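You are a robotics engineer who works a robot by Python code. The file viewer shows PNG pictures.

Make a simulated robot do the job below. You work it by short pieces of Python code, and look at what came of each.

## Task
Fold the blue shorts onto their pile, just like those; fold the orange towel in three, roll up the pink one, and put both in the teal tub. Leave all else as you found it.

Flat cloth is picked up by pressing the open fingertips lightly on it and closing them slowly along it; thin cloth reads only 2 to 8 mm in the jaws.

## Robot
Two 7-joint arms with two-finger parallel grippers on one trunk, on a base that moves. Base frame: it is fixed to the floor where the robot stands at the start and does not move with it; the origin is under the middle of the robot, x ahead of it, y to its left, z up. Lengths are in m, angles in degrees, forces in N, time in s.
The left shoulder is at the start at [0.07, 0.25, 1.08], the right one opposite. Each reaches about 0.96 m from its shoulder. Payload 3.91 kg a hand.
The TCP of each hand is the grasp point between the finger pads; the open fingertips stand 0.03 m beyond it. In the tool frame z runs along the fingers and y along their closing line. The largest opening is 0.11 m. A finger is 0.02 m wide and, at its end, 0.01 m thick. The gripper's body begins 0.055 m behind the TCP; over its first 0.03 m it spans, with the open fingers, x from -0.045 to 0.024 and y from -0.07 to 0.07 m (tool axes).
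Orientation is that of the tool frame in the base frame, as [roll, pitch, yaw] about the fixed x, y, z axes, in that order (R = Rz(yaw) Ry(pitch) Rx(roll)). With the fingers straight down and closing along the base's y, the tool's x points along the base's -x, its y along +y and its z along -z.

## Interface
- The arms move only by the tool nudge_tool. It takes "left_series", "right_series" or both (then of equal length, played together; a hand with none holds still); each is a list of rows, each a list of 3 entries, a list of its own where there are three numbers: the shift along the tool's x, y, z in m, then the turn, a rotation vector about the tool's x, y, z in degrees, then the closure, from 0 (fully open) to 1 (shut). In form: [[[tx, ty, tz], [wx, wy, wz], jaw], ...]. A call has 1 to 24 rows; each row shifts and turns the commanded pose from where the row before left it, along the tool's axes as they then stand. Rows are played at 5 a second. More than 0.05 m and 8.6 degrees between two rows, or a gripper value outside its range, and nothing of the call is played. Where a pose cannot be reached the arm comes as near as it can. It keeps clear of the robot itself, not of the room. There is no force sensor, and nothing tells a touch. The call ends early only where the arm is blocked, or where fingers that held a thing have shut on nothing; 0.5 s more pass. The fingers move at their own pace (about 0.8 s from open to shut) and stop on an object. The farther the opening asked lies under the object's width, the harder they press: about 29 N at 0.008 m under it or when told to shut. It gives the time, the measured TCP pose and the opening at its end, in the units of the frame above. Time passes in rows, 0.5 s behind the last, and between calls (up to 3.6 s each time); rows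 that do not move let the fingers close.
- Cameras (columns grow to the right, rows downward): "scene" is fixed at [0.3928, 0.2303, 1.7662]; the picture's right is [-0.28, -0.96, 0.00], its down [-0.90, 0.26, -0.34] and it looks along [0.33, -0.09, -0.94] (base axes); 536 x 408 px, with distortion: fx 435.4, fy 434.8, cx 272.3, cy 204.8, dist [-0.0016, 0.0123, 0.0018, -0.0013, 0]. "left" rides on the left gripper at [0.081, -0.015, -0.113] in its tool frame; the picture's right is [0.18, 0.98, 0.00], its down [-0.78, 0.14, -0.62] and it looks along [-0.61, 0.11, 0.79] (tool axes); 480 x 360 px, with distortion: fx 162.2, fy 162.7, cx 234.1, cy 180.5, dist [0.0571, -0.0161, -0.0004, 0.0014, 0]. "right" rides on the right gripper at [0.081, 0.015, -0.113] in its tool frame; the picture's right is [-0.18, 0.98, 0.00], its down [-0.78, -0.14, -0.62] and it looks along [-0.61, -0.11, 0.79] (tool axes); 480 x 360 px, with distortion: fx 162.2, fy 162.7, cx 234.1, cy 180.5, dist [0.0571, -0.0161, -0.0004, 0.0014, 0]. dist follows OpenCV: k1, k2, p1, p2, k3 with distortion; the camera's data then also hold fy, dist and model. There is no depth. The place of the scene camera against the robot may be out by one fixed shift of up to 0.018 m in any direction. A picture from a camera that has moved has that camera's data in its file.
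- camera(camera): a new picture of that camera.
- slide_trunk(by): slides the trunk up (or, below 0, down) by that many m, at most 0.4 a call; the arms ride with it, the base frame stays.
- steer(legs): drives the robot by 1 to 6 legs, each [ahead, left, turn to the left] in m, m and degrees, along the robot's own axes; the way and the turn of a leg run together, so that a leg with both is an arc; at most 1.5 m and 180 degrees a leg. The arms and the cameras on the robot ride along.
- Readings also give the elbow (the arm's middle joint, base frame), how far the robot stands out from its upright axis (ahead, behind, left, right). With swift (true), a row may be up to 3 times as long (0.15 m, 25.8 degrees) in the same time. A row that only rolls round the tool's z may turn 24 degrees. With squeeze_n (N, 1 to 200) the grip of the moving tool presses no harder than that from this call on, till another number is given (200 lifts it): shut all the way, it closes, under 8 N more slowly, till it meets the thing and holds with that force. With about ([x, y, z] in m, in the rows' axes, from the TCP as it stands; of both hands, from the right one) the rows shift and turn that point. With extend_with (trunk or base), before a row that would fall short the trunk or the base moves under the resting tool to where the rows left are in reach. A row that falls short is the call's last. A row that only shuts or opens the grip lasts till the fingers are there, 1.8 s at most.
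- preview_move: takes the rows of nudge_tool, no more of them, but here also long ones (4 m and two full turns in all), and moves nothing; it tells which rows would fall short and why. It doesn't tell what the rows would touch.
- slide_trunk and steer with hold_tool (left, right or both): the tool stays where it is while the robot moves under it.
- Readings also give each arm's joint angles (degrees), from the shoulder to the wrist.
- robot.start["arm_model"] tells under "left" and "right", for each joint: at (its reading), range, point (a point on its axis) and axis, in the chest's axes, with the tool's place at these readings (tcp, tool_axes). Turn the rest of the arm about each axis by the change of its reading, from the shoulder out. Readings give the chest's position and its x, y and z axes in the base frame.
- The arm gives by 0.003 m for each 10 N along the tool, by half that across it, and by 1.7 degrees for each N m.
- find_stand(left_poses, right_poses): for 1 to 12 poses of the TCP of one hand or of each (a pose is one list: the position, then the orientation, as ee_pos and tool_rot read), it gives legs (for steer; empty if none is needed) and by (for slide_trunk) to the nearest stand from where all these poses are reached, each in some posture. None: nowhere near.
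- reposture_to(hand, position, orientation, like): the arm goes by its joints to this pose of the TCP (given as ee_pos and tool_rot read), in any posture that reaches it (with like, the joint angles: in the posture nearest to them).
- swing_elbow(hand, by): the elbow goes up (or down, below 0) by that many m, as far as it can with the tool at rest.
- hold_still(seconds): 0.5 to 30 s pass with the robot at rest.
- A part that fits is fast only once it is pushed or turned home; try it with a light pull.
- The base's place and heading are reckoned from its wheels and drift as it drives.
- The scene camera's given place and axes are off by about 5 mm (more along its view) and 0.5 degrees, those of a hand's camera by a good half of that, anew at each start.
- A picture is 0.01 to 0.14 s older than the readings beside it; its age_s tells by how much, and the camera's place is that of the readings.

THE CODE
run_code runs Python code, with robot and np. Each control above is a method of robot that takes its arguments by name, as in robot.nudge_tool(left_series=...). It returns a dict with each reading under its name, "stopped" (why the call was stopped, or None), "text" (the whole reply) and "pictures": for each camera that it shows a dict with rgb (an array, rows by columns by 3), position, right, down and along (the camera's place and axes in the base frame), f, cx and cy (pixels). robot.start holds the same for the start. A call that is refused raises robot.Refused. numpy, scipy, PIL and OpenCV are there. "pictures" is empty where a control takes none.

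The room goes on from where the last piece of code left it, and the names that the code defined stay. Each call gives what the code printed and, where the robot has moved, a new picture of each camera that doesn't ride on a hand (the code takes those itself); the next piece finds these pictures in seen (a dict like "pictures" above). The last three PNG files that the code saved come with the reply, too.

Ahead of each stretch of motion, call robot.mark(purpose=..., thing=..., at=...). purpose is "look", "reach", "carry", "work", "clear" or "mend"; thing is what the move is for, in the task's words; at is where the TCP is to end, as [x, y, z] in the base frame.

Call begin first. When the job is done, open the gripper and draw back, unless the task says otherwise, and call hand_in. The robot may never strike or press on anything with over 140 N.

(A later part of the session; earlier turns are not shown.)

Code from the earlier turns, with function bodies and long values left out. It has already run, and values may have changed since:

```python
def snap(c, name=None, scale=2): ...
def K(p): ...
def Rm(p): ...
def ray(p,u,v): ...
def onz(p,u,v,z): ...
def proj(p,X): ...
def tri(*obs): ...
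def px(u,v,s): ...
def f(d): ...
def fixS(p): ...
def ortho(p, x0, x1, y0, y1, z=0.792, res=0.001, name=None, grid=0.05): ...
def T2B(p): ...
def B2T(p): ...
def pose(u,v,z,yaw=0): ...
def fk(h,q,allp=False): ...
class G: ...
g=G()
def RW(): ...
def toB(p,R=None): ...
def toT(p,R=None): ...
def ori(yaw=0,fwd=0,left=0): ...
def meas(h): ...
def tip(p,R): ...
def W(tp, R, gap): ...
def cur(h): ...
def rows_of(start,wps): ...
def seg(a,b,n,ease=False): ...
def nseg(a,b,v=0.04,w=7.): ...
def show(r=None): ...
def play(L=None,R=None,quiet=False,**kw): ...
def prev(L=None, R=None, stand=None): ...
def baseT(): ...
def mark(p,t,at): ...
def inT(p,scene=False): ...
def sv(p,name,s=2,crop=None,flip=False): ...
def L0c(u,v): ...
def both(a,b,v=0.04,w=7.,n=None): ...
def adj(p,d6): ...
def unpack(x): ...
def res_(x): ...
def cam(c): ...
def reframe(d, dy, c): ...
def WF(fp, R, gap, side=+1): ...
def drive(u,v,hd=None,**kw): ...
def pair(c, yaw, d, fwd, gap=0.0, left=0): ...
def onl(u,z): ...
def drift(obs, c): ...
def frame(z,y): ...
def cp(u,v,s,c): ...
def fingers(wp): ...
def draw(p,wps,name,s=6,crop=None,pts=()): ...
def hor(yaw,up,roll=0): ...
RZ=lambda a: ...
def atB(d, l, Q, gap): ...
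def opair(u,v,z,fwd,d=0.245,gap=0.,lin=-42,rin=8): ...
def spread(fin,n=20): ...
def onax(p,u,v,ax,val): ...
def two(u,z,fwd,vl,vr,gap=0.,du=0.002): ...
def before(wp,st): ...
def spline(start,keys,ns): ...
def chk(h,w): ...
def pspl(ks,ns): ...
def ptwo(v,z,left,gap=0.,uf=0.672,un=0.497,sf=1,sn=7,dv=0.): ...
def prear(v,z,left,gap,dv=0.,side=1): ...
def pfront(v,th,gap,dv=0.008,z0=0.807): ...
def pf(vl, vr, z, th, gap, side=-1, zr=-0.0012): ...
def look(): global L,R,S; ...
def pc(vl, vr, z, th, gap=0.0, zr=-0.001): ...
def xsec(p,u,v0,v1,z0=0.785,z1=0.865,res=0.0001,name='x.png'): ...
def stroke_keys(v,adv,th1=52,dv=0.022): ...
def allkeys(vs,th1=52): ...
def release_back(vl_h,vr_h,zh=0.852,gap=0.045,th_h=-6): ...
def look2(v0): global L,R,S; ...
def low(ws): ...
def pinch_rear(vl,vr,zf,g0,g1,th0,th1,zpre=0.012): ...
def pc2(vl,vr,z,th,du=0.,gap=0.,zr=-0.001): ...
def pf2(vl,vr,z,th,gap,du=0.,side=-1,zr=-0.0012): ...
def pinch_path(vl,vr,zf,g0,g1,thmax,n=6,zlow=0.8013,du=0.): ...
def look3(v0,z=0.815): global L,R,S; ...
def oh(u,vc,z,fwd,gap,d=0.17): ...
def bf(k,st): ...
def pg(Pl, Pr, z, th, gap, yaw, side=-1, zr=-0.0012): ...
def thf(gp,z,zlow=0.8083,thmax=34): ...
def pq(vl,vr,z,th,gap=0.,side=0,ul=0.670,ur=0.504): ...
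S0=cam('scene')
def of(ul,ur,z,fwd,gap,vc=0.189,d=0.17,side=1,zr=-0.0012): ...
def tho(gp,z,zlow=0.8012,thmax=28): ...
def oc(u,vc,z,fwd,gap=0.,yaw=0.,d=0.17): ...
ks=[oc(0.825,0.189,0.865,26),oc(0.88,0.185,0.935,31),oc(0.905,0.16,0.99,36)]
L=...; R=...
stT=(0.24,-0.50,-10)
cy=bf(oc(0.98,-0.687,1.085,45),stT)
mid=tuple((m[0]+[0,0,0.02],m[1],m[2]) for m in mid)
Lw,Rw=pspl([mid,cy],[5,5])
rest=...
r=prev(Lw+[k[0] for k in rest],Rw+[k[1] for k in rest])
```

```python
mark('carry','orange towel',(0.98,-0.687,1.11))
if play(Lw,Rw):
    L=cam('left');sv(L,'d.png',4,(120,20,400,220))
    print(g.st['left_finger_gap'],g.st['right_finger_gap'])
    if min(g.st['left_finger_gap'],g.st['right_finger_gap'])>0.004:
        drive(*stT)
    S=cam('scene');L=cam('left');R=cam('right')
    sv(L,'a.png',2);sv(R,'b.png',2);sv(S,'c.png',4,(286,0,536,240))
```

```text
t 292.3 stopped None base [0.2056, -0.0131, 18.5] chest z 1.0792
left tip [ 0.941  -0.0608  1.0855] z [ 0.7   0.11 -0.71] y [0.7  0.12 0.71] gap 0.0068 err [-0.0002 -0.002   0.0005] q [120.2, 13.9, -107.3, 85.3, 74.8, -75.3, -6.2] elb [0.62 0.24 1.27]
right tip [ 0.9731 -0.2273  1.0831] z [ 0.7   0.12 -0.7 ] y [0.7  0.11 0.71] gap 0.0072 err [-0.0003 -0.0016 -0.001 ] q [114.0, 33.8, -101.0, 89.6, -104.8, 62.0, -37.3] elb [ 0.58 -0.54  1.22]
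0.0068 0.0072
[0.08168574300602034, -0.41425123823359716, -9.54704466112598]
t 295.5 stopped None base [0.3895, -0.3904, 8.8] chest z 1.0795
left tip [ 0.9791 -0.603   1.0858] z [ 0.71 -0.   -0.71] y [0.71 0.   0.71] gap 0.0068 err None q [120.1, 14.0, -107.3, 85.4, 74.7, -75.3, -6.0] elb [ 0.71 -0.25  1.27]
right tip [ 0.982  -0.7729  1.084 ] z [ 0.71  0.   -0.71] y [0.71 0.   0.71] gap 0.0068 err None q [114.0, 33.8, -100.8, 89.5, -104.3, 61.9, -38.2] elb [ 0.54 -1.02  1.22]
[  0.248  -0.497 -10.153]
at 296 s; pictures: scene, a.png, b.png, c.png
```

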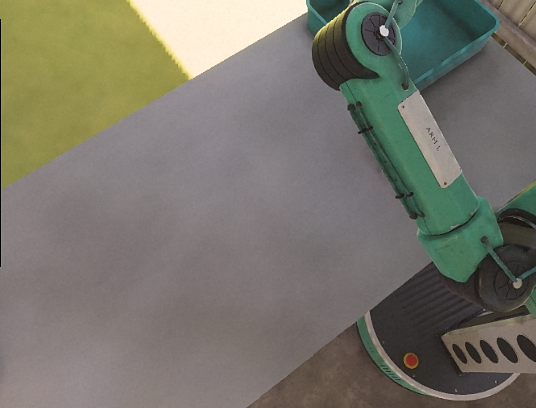

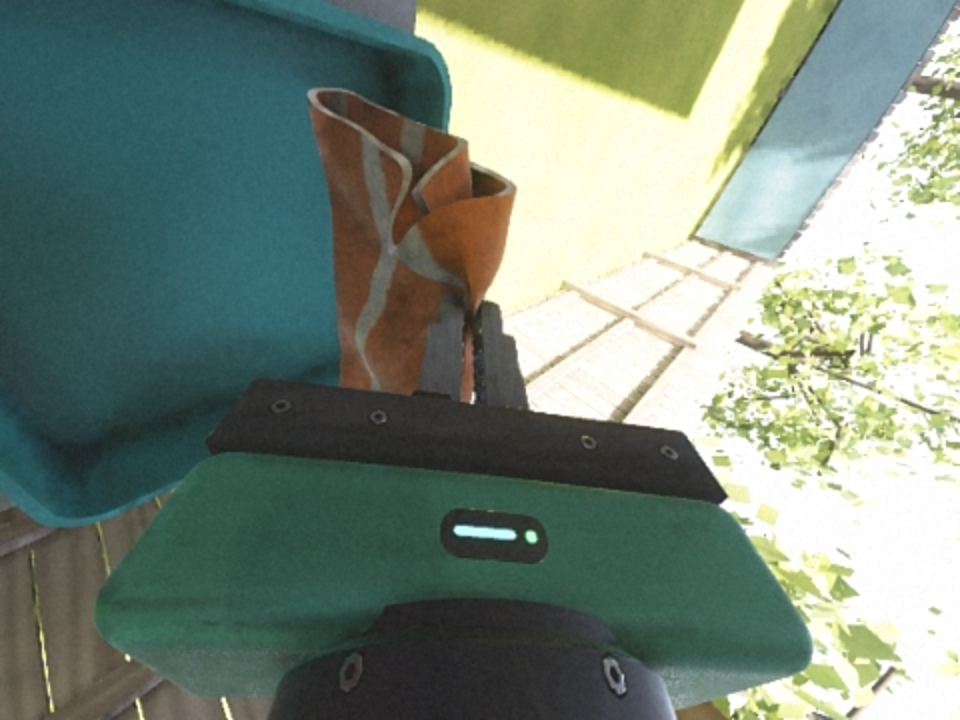

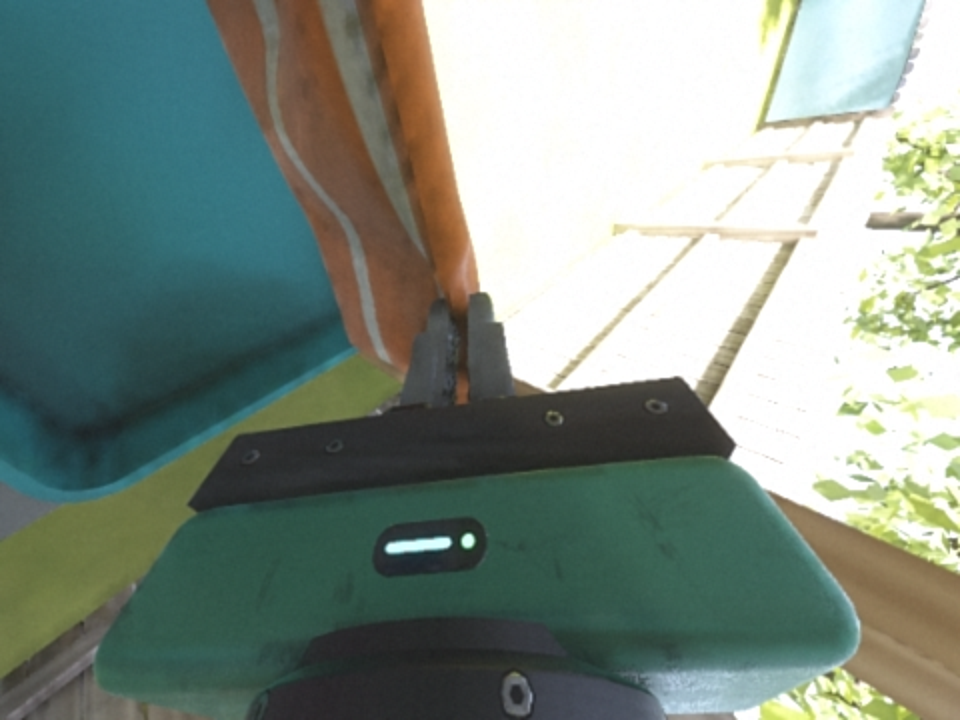

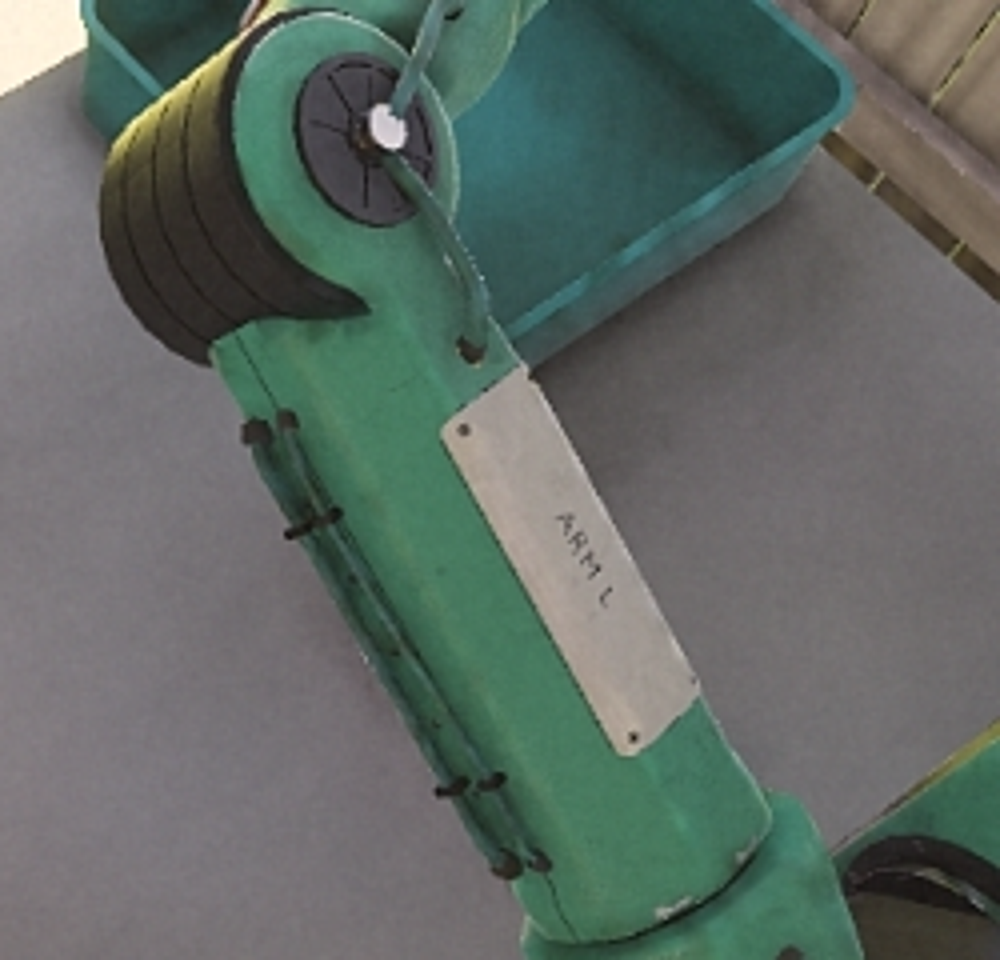

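```python
ortho(L,0.72,1.2,-0.95,-0.42,z=0.888,res=0.0006,name='a.png')
ortho(R,0.72,1.2,-0.95,-0.42,z=0.888,res=0.0006,name='b.png')
ortho(S0,0.72,1.2,-0.95,-0.42,z=0.888,res=0.0006,name='c.png')
print(L['position'].round(3),R['position'].round(3))
```

```text
[ 0.867 -0.525  1.174] [ 0.892 -0.695  1.195]
at 296 s; pictures: a.png, b.png, c.png
```

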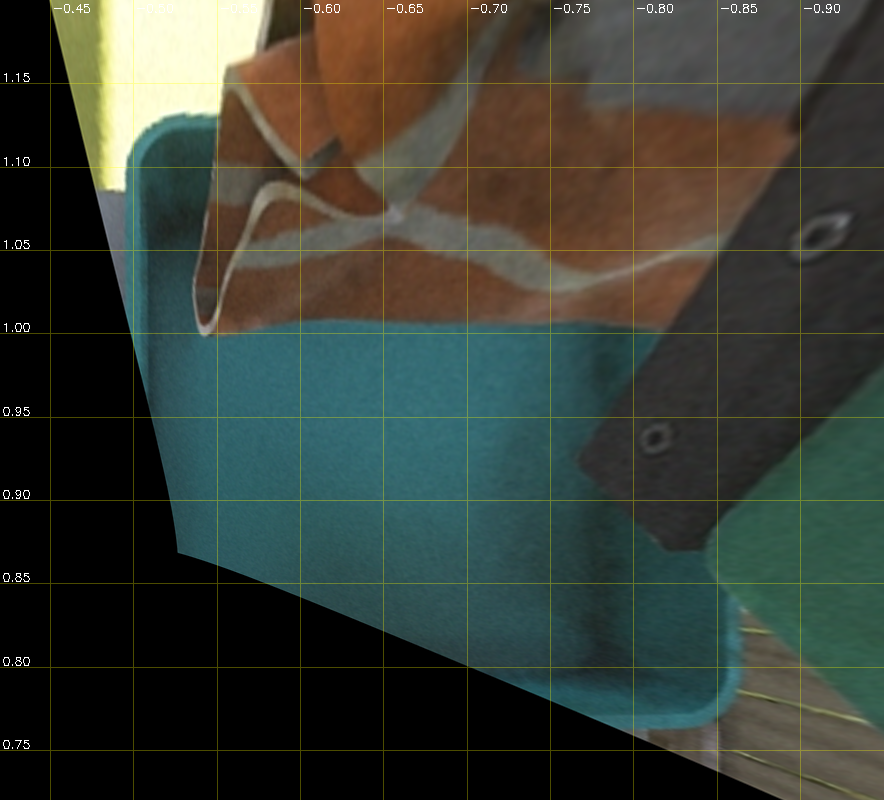

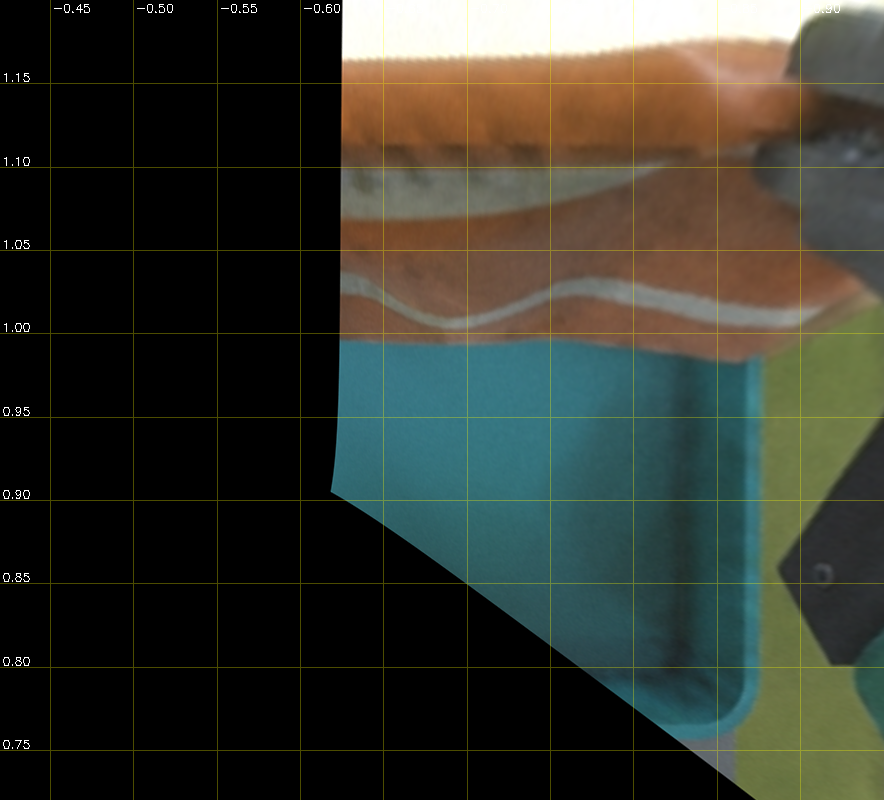

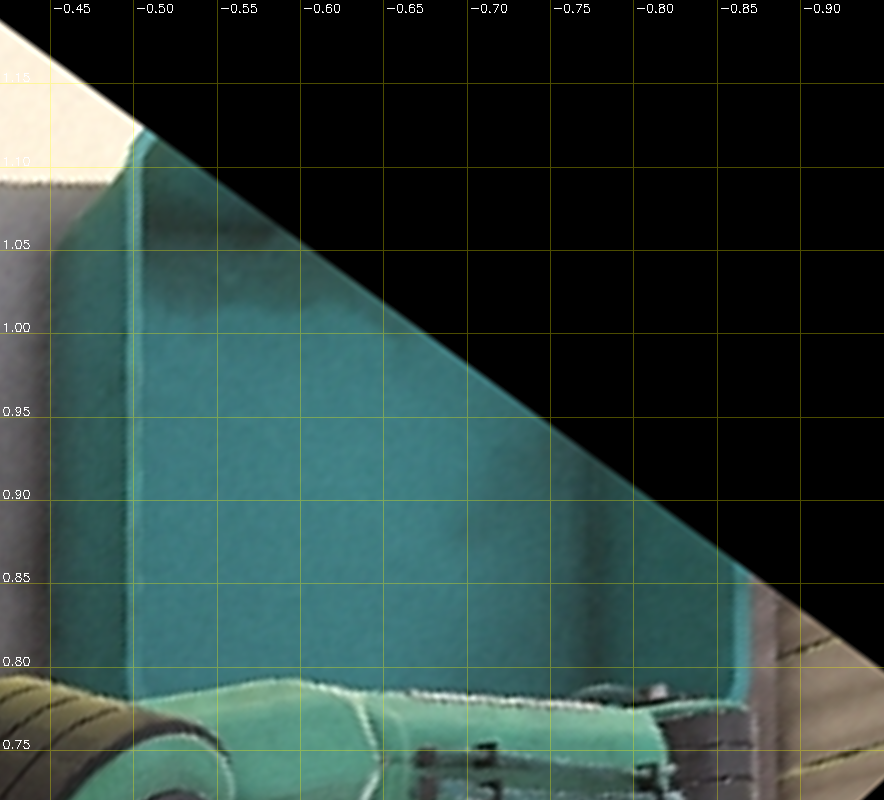

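```python
vc=-0.686
ks=[oc(1.062,vc,1.005,45),oc(1.070,vc,0.962,44),oc(1.040,vc,0.935,42),oc(0.985,vc,0.875,37),oc(0.936,vc,0.824,32)]
Lw,Rw=pspl(ks,[4,3,2,4,4])
print(chk('left',Lw),chk('right',Rw),low(Lw)[-3:])
r=prev(Lw,Rw)
if 'every row' in r['text']:
    mark('carry','orange towel',Rw[-1][0])
    play(Lw,Rw)
    S=cam('scene');L=cam('left');R=cam('right')
    sv(L,'a.png',3,(100,0,420,240));sv(R,'b.png',3,(100,0,420,240));sv(S,'c.png',4,(286,0,536,240))
```

```text
(np.float64(0.033), np.float64(1.3)) (np.float64(0.034), np.float64(1.3)) [0.8395, 0.8268, 0.8187]
every row is in reach
t 301.6 stopped None base [0.3895, -0.3902, 8.8] chest z 1.0785
left tip [ 0.934  -0.6028  0.8235] z [ 0.53  0.   -0.85] y [0.85 0.   0.53] gap 0.0068 err [ 0.     -0.0018 -0.0005] q [101.4, 13.1, -115.0, 90.7, 66.8, -67.7, 6.6] elb [ 0.75 -0.26  1.15]
right tip [ 0.9384 -0.7724  0.8227] z [ 0.53  0.   -0.85] y [0.85 0.   0.53] gap 0.0068 err [ 0.0005 -0.0015 -0.0002] q [96.7, 34.4, -109.3, 94.5, -114.5, 55.2, -28.9] elb [ 0.57 -1.02  1.11]
at 302 s; pictures: scene, a.png, b.png, c.png
```

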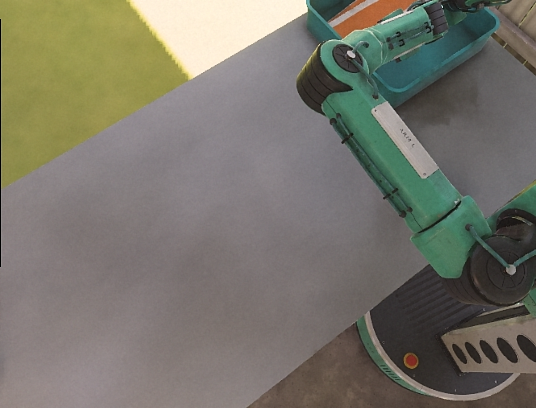

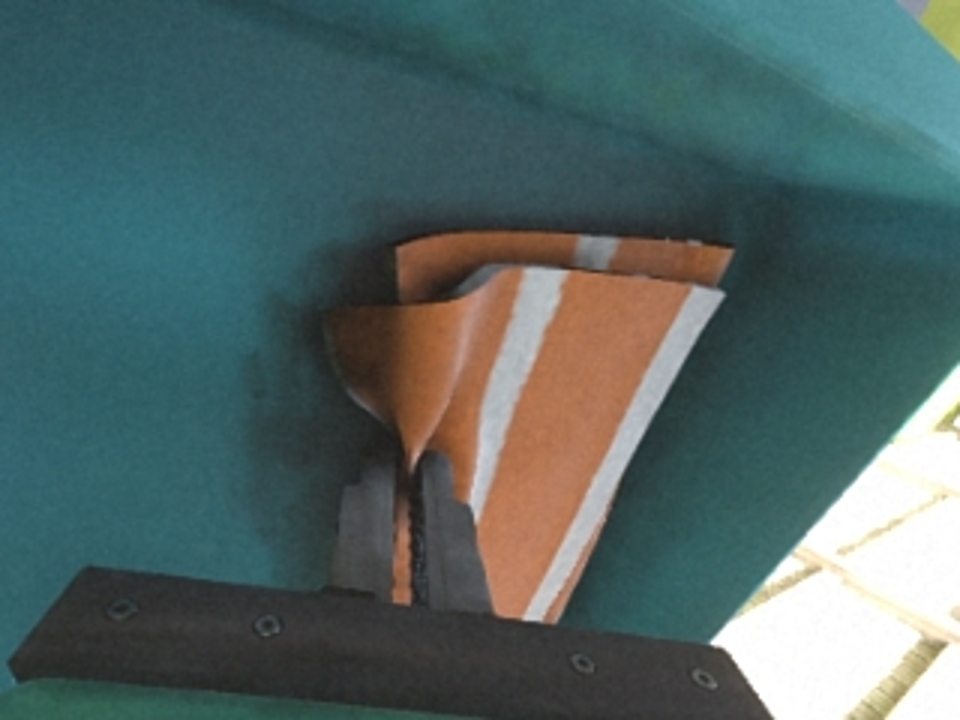

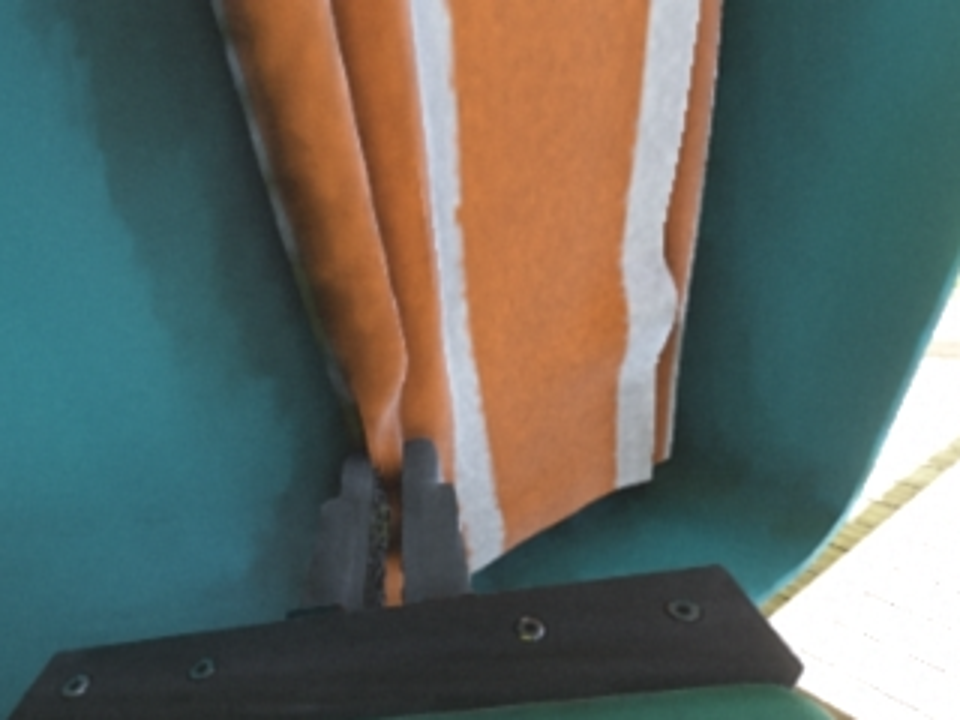

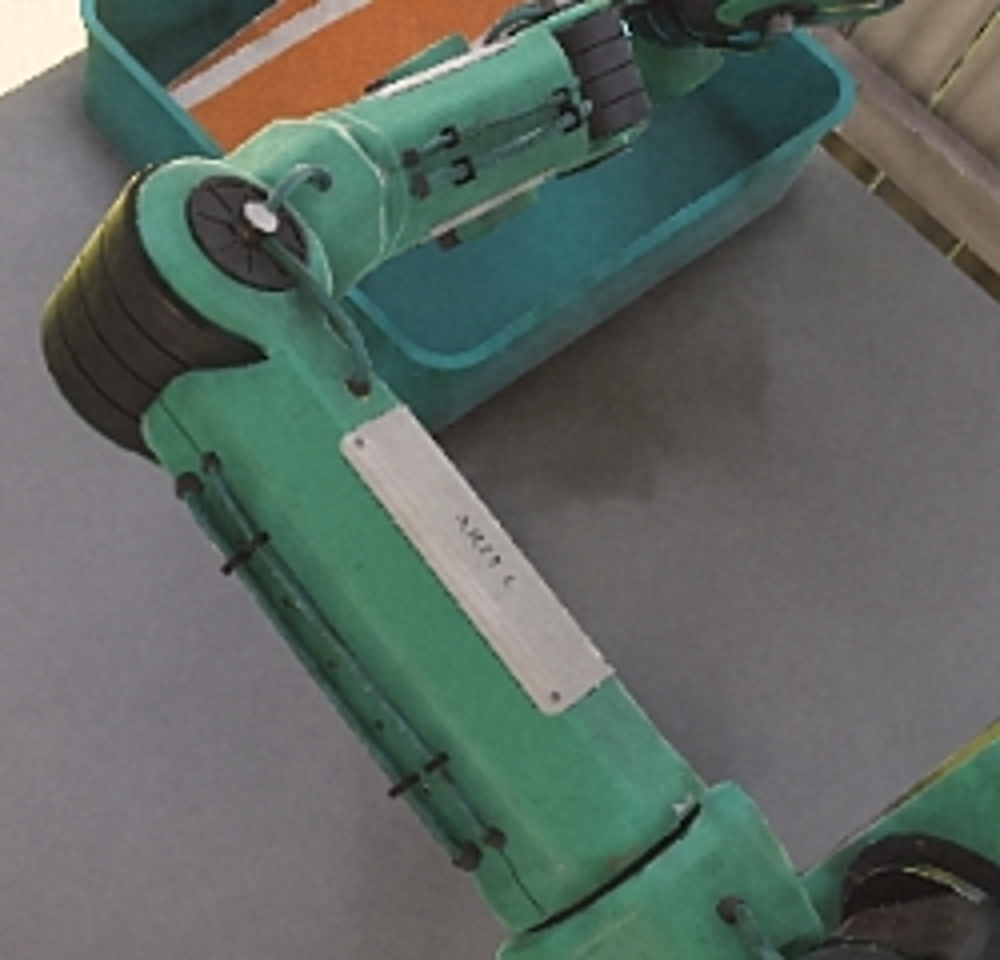

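```python
ortho(L,0.86,1.14,-0.72,-0.49,z=0.815,res=0.0003,name='a.png')
ortho(R,0.86,1.14,-0.88,-0.65,z=0.815,res=0.0003,name='b.png')
ortho(S,0.86,1.14,-0.88,-0.49,z=0.815,res=0.0005,name='c.png')
```

```text
at 302 s; pictures: a.png, b.png, c.png
```

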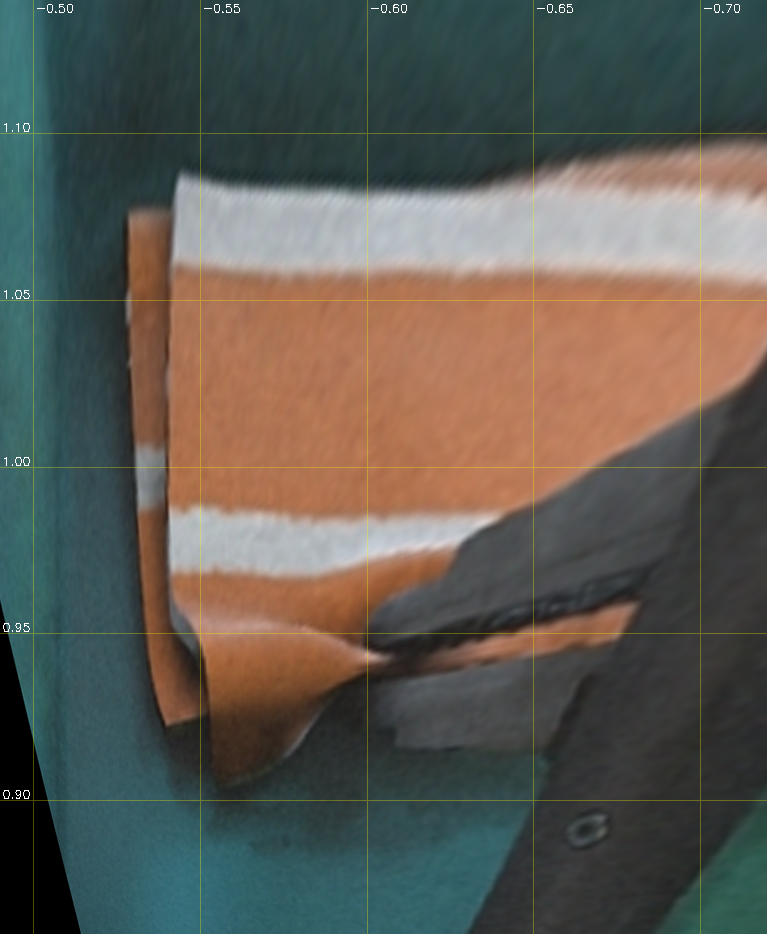

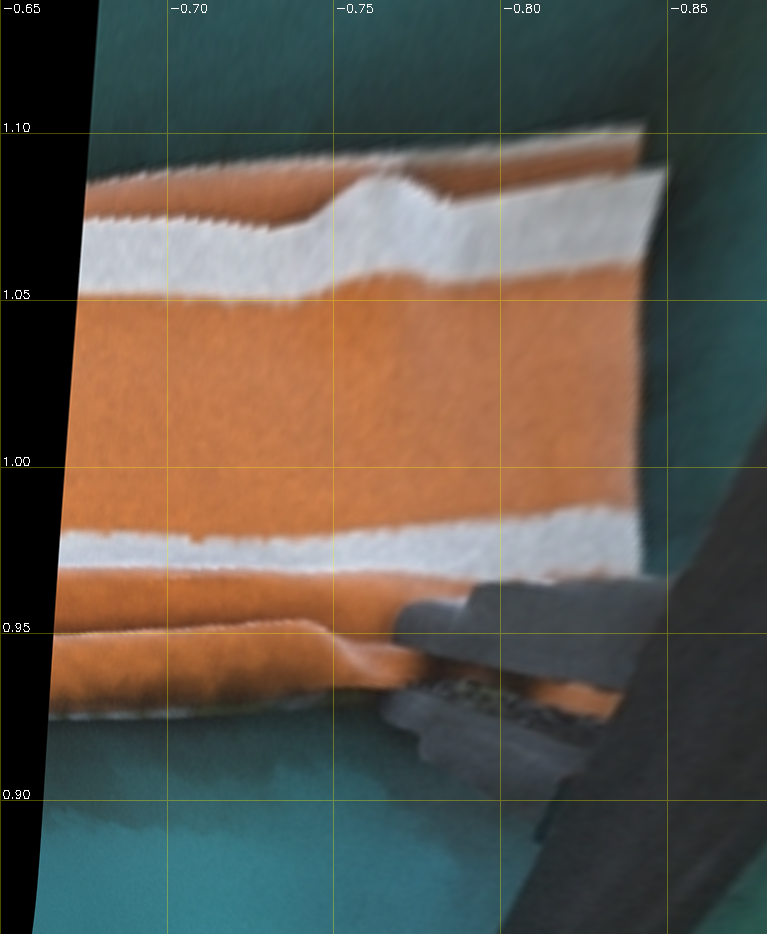

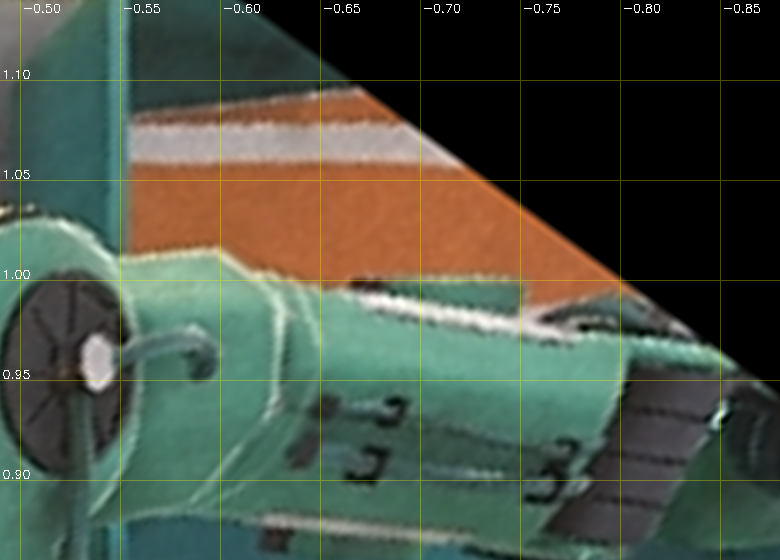

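```python
def on(u,z,fwd,gap,vc=-0.686):   # by the near finger's inner tip edge
    Q=ori(-90,fwd,0)
    return WF([u-0.002,vc+0.085,z],Q,gap,-1),WF([u+0.002,vc-0.085,z-0.001],Q,gap,-1)
ks=[oc(0.931,vc,0.8195,33),on(0.926,0.8175,33,0.021),on(0.890,0.824,29,0.021),on(0.876,0.865,22,0.03),on(0.872,0.935,18,0.045)]
Lw,Rw=pspl(ks,[1,2,3,2,3])
Lw[1]=(Lw[1][0],Lw[1][1],1-0.017/0.11);Rw[1]=(Rw[1][0],Rw[1][1],1-0.017/0.11)
def corner(w): # near-lower corner of the gripper body
    return (w[0]-0.055*w[1][:,2]-0.07*w[1][:,1])[[0,2]].round(3)
print(chk('left',Lw),chk('right',Rw),low(Lw),[corner(w) for w in Lw])
r=prev(Lw,Rw)
if 'every row' in r['text']:
    mark('clear','orange towel',Rw[-1][0])
    play(Lw,Rw)
    S=cam('scene');L=cam('left');R=cam('right')
    ortho(L,0.84,1.14,-0.76,-0.49,z=0.817,res=0.0003,name='a.png')
    ortho(R,0.84,1.14,-0.88,-0.62,z=0.817,res=0.0003,name='b.png')
    sv(L,'c.png',3,(120,0,440,240))
```

```text
(np.float64(0.028), np.float64(3.5)) (np.float64(0.028), np.float64(3.5)) [0.8141, 0.8108, 0.8121, 0.814, 0.816, 0.8192, 0.8355, 0.8613, 0.8871, 0.9142, 0.9319] [array([0.824, 0.853]), array([0.826, 0.854]), array([0.828, 0.856]), array([0.821, 0.86 ]), array([0.806, 0.864]), array([0.795, 0.869]), array([0.791, 0.892]), array([0.791, 0.923]), array([0.793, 0.952]), array([0.796, 0.981]), array([0.799, 1.001])]
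every row is in reach
t 305.0 stopped None base [0.3895, -0.3902, 8.8] chest z 1.0795
left tip [ 0.8914 -0.603   0.9407] z [ 0.31  0.   -0.95] y [0.95 0.   0.31] gap 0.0452 err [ 0.0001 -0.002  -0.0013] q [109.1, 15.6, -104.7, 89.4, 90.5, -78.6, -6.5] elb [ 0.74 -0.24  1.2 ]
right tip [ 0.8948 -0.7729  0.94  ] z [ 0.31 -0.   -0.95] y [0.95 0.   0.31] gap 0.0445 err [-0.0007 -0.0018 -0.001 ] q [107.7, 34.8, -104.3, 93.5, -89.7, 72.9, -41.2] elb [ 0.55 -1.02  1.18]
at 305 s; pictures: scene, a.png, b.png, c.png
```

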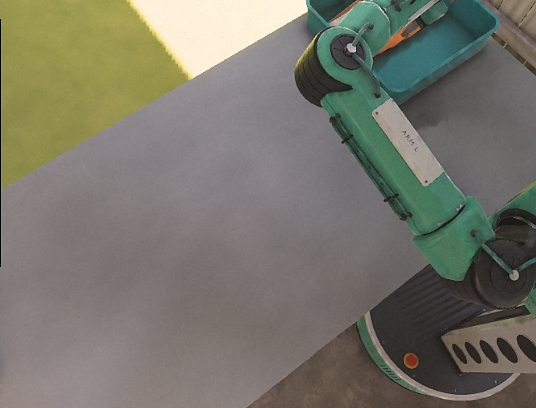

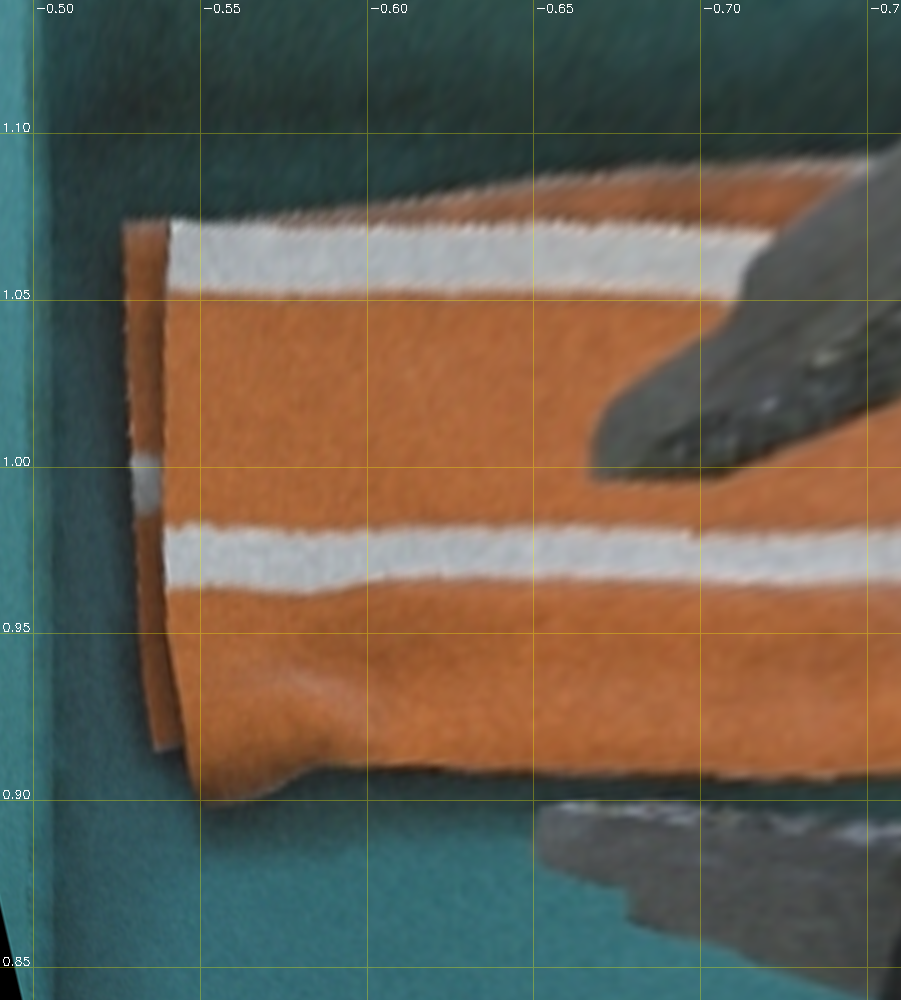

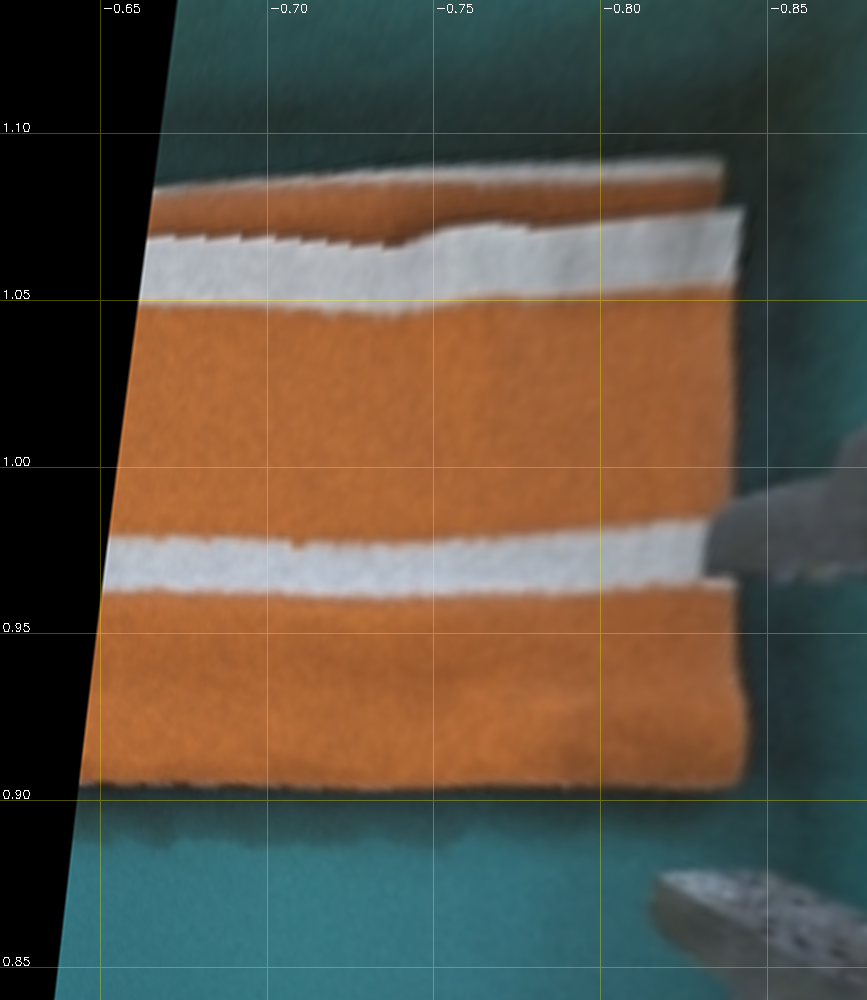

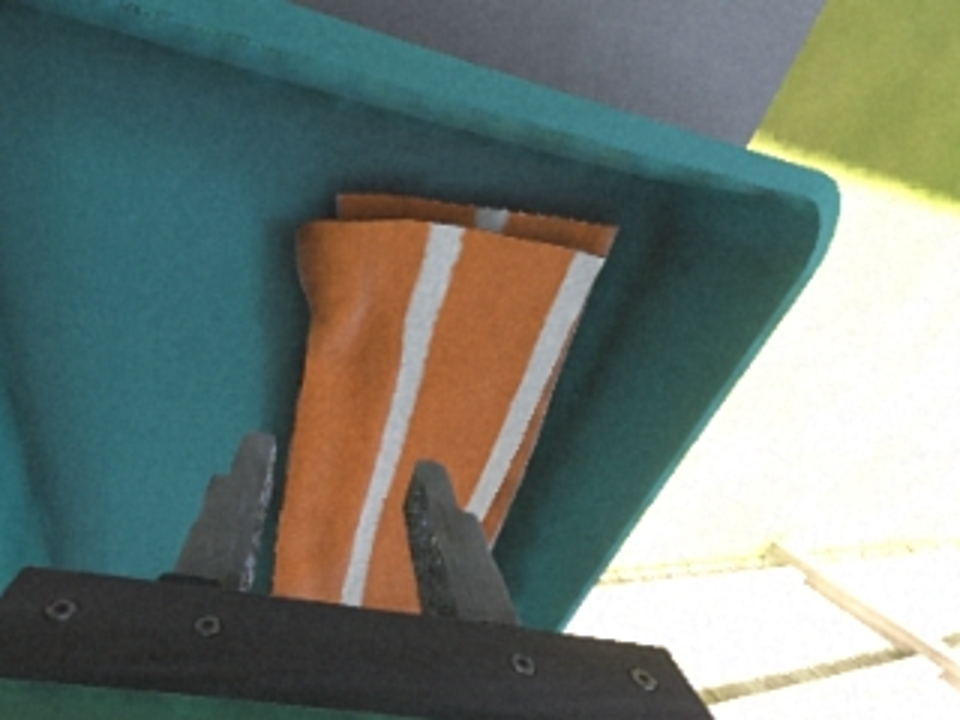

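```python
show()
p=cam('scene'); sv(p,'s.png',2)
```

```text
t 305.0 stopped None base [0.3895, -0.3902, 8.8] chest z 1.0795
left tip [ 0.8914 -0.603   0.9407] z [ 0.31  0.   -0.95] y [0.95 0.   0.31] gap 0.0452 err [ 0.0001 -0.002  -0.0013] q [109.1, 15.6, -104.7, 89.4, 90.5, -78.6, -6.5] elb [ 0.74 -0.24  1.2 ]
right tip [ 0.8948 -0.7729  0.94  ] z [ 0.31 -0.   -0.95] y [0.95 0.   0.31] gap 0.0445 err [-0.0007 -0.0018 -0.001 ] q [107.7, 34.8, -104.3, 93.5, -89.7, 72.9, -41.2] elb [ 0.55 -1.02  1.18]
at 305 s; pictures: s.png
```

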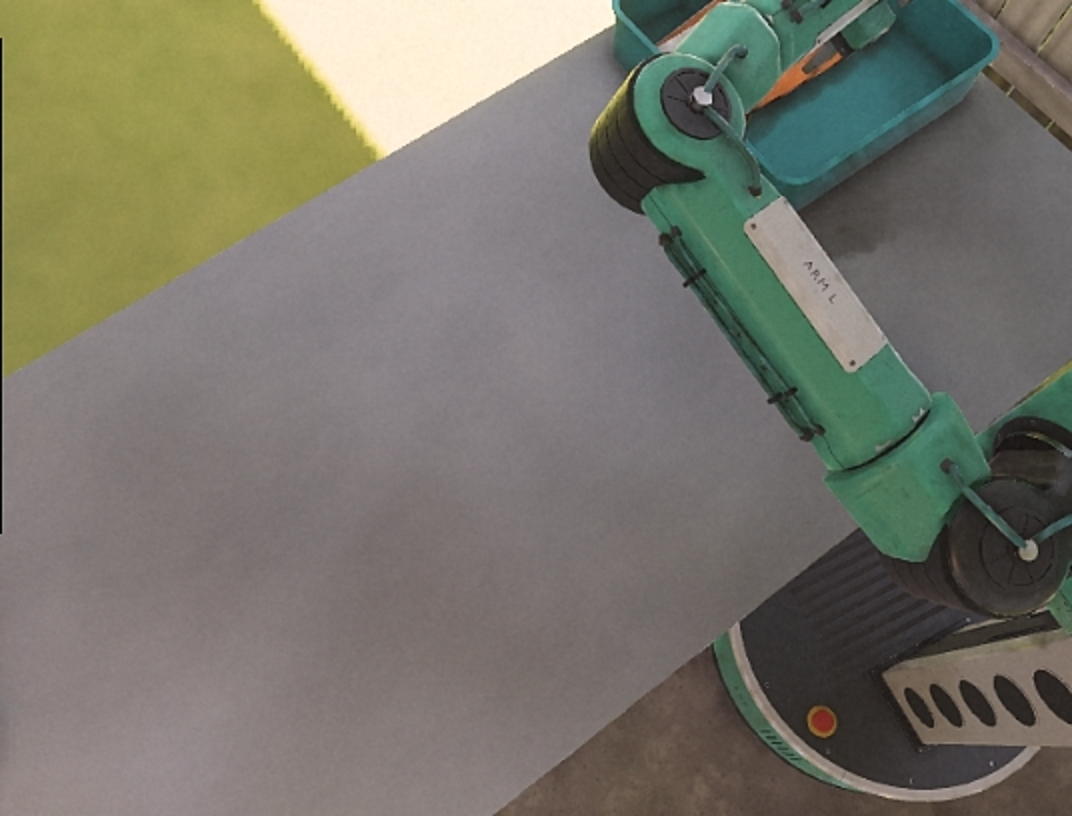

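```python
L=spline(cur('left'),[W((0.875,-0.46,0.985),ori(-88,19),0.06),W((0.78,-0.12,0.99),ori(-70,20),0.08)],[5,10])
R=spline(cur('right'),[W((0.84,-0.735,0.965),ori(-68,14),0.06),W((0.68,-0.545,0.95),ori(-25,5),0.09),W((0.597,-0.44,0.895),ori(0,0),0.104)],[4,6,5])
print(len(L),len(R),chk('left',L),chk('right',R))
print(np.round([tip(w[0],w[1]) for w in R],3))
r=prev(L,R)
```

```text
15 15 (np.float64(0.042), np.float64(1.8)) (np.float64(0.048), np.float64(7.3))
[[ 0.885 -0.764  0.947]
 [ 0.872 -0.757  0.955]
 [ 0.857 -0.747  0.962]
 [ 0.84  -0.735  0.965]
 [ 0.819 -0.715  0.964]
 [ 0.792 -0.685  0.963]
 [ 0.762 -0.649  0.961]
 [ 0.732 -0.611  0.958]
 [ 0.703 -0.575  0.954]
 [ 0.68  -0.545  0.95 ]
 [ 0.659 -0.519  0.942]
 [ 0.639 -0.494  0.93 ]
 [ 0.621 -0.471  0.916]
 [ 0.607 -0.452  0.903]
 [ 0.597 -0.44   0.895]]
every row is in reach
at 305 s; pictures: scene
```

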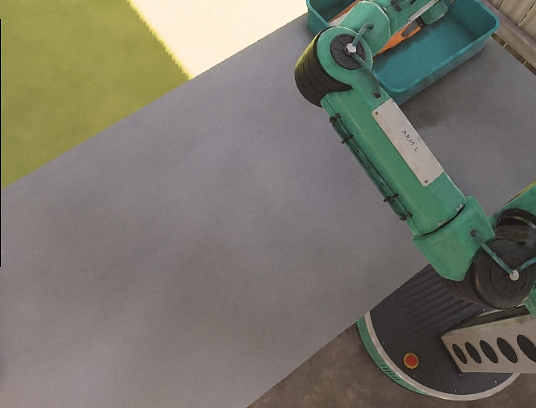

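```python
mark('reach','pink towel',(0.597,-0.44,0.865+0.06))
ok=play(L,R)
pr=cam('right'); sv(pr,'r.png',2)
ps=cam('scene'); sv(ps,'s.png',2)
ortho(pr,0.42,0.80,-0.56,-0.32,z=0.82,res=0.0005,name='o.png');
```

```text
t 309.2 stopped None base [0.3895, -0.3902, 8.9] chest z 1.0791
left tip [ 0.7793 -0.1212  0.9888] z [ 0.34  0.   -0.94] y [0.88 0.34 0.32] gap 0.0806 err [-0.0007 -0.0012 -0.0012] q [125.4, 89.6, -104.7, 125.3, 87.6, -92.7, -24.8] elb [0.45 0.12 1.09]
right tip [ 0.597  -0.441   0.8942] z [-0.  0. -1.] y [-0.  1.  0.] gap 0.1037 err [-0.     -0.001  -0.0008] q [105.7, -0.6, -95.8, 114.0, -78.0, 78.4, -77.6] elb [ 0.65 -0.8   1.19]
at 309 s; pictures: scene, r.png, s.png, o.png
```

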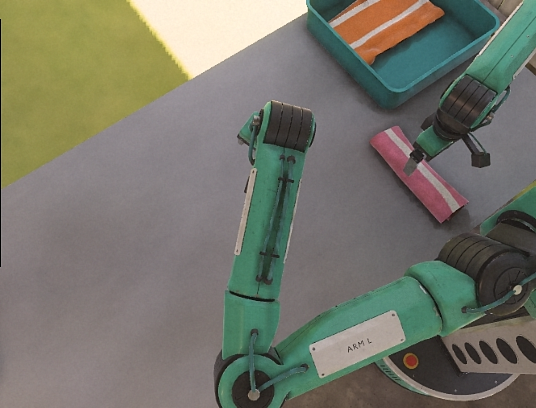

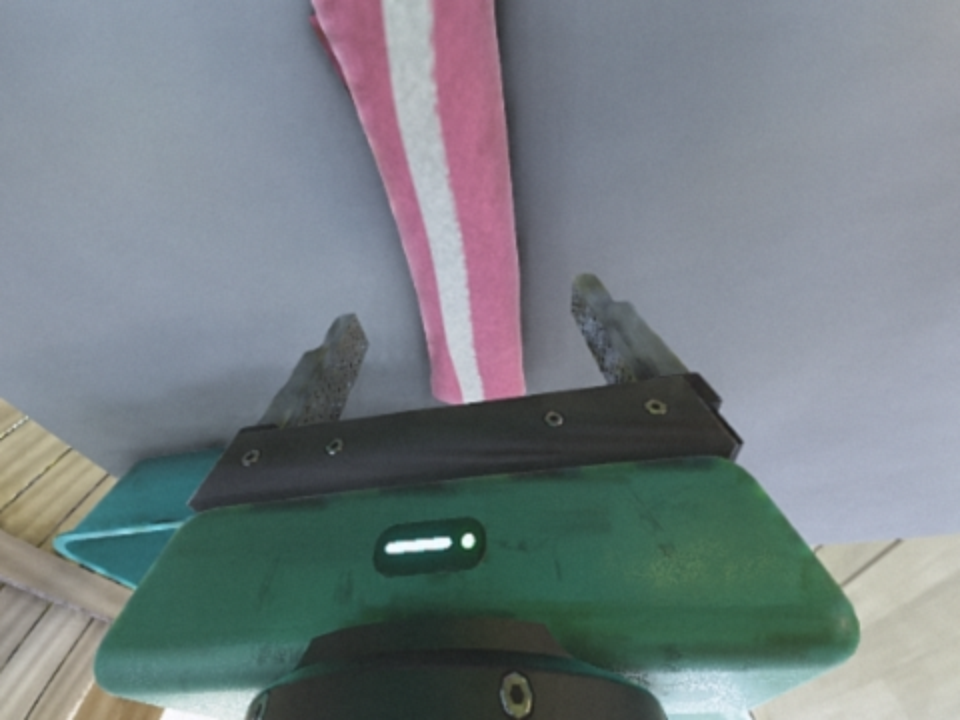

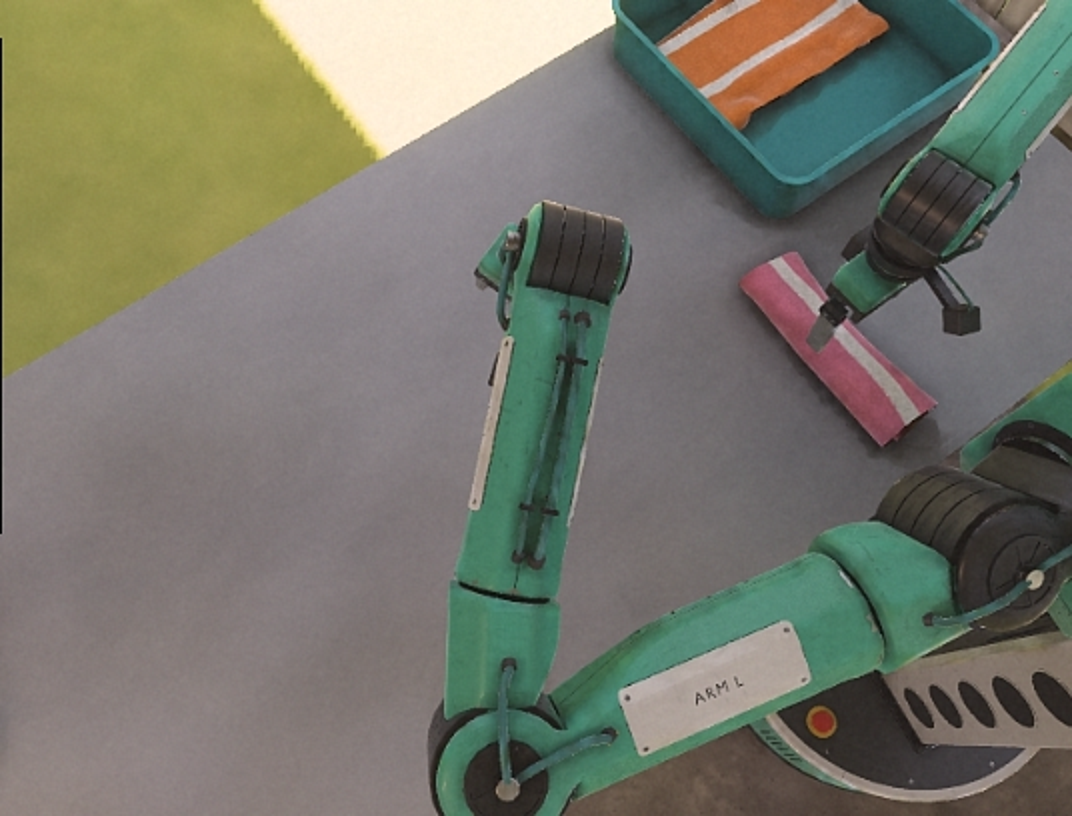

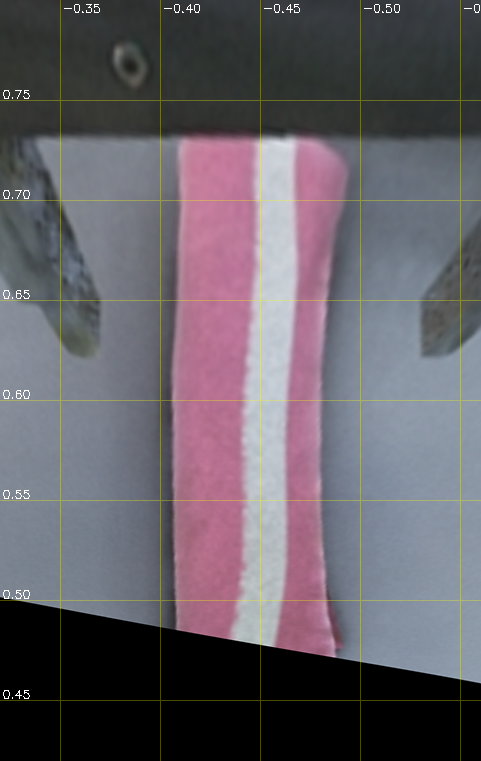

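```python
R0=ori(0,0)
a=W((0.599,-0.442,0.8035),R0,0.104)
b=W((0.599,-0.442,0.807),R0,0.032)
R=seg(cur('right'),a,5,True)+seg(a,b,5)+[b]
print(chk('right',R),low(R))
mark('reach','pink towel',b[0])
ok=play(None,R)
pr=cam('right'); sv(pr,'r.png',2)
ps=cam('scene'); sv(ps,'s.png',5,(340,90,500,250))
pl=cam('left'); sv(pl,'l.png',2)
```

```text
(np.float64(0.023), np.float64(0.0)) [0.8811, 0.8606, 0.8379, 0.8174, 0.8035, 0.8042, 0.8049, 0.8056, 0.8063, 0.807, 0.807]
t 313.7 stopped None base [0.3895, -0.3902, 8.8] chest z 1.0799
left tip [ 0.7794 -0.1211  0.9888] z [ 0.34  0.   -0.94] y [0.88 0.34 0.32] gap 0.0806 err [-0.0006 -0.0011 -0.0012] q [125.3, 89.7, -104.7, 125.3, 87.5, -92.6, -24.8] elb [0.45 0.12 1.09]
right tip [ 0.599  -0.4428  0.8066] z [-0.  0. -1.] y [-0.  1.  0.] gap 0.0319 err [ 0.0001 -0.0008 -0.0004] q [99.2, -2.4, -104.8, 113.6, -87.6, 72.3, -75.8] elb [ 0.66 -0.79  1.14]
at 314 s; pictures: scene, r.png, s.png, l.png
```

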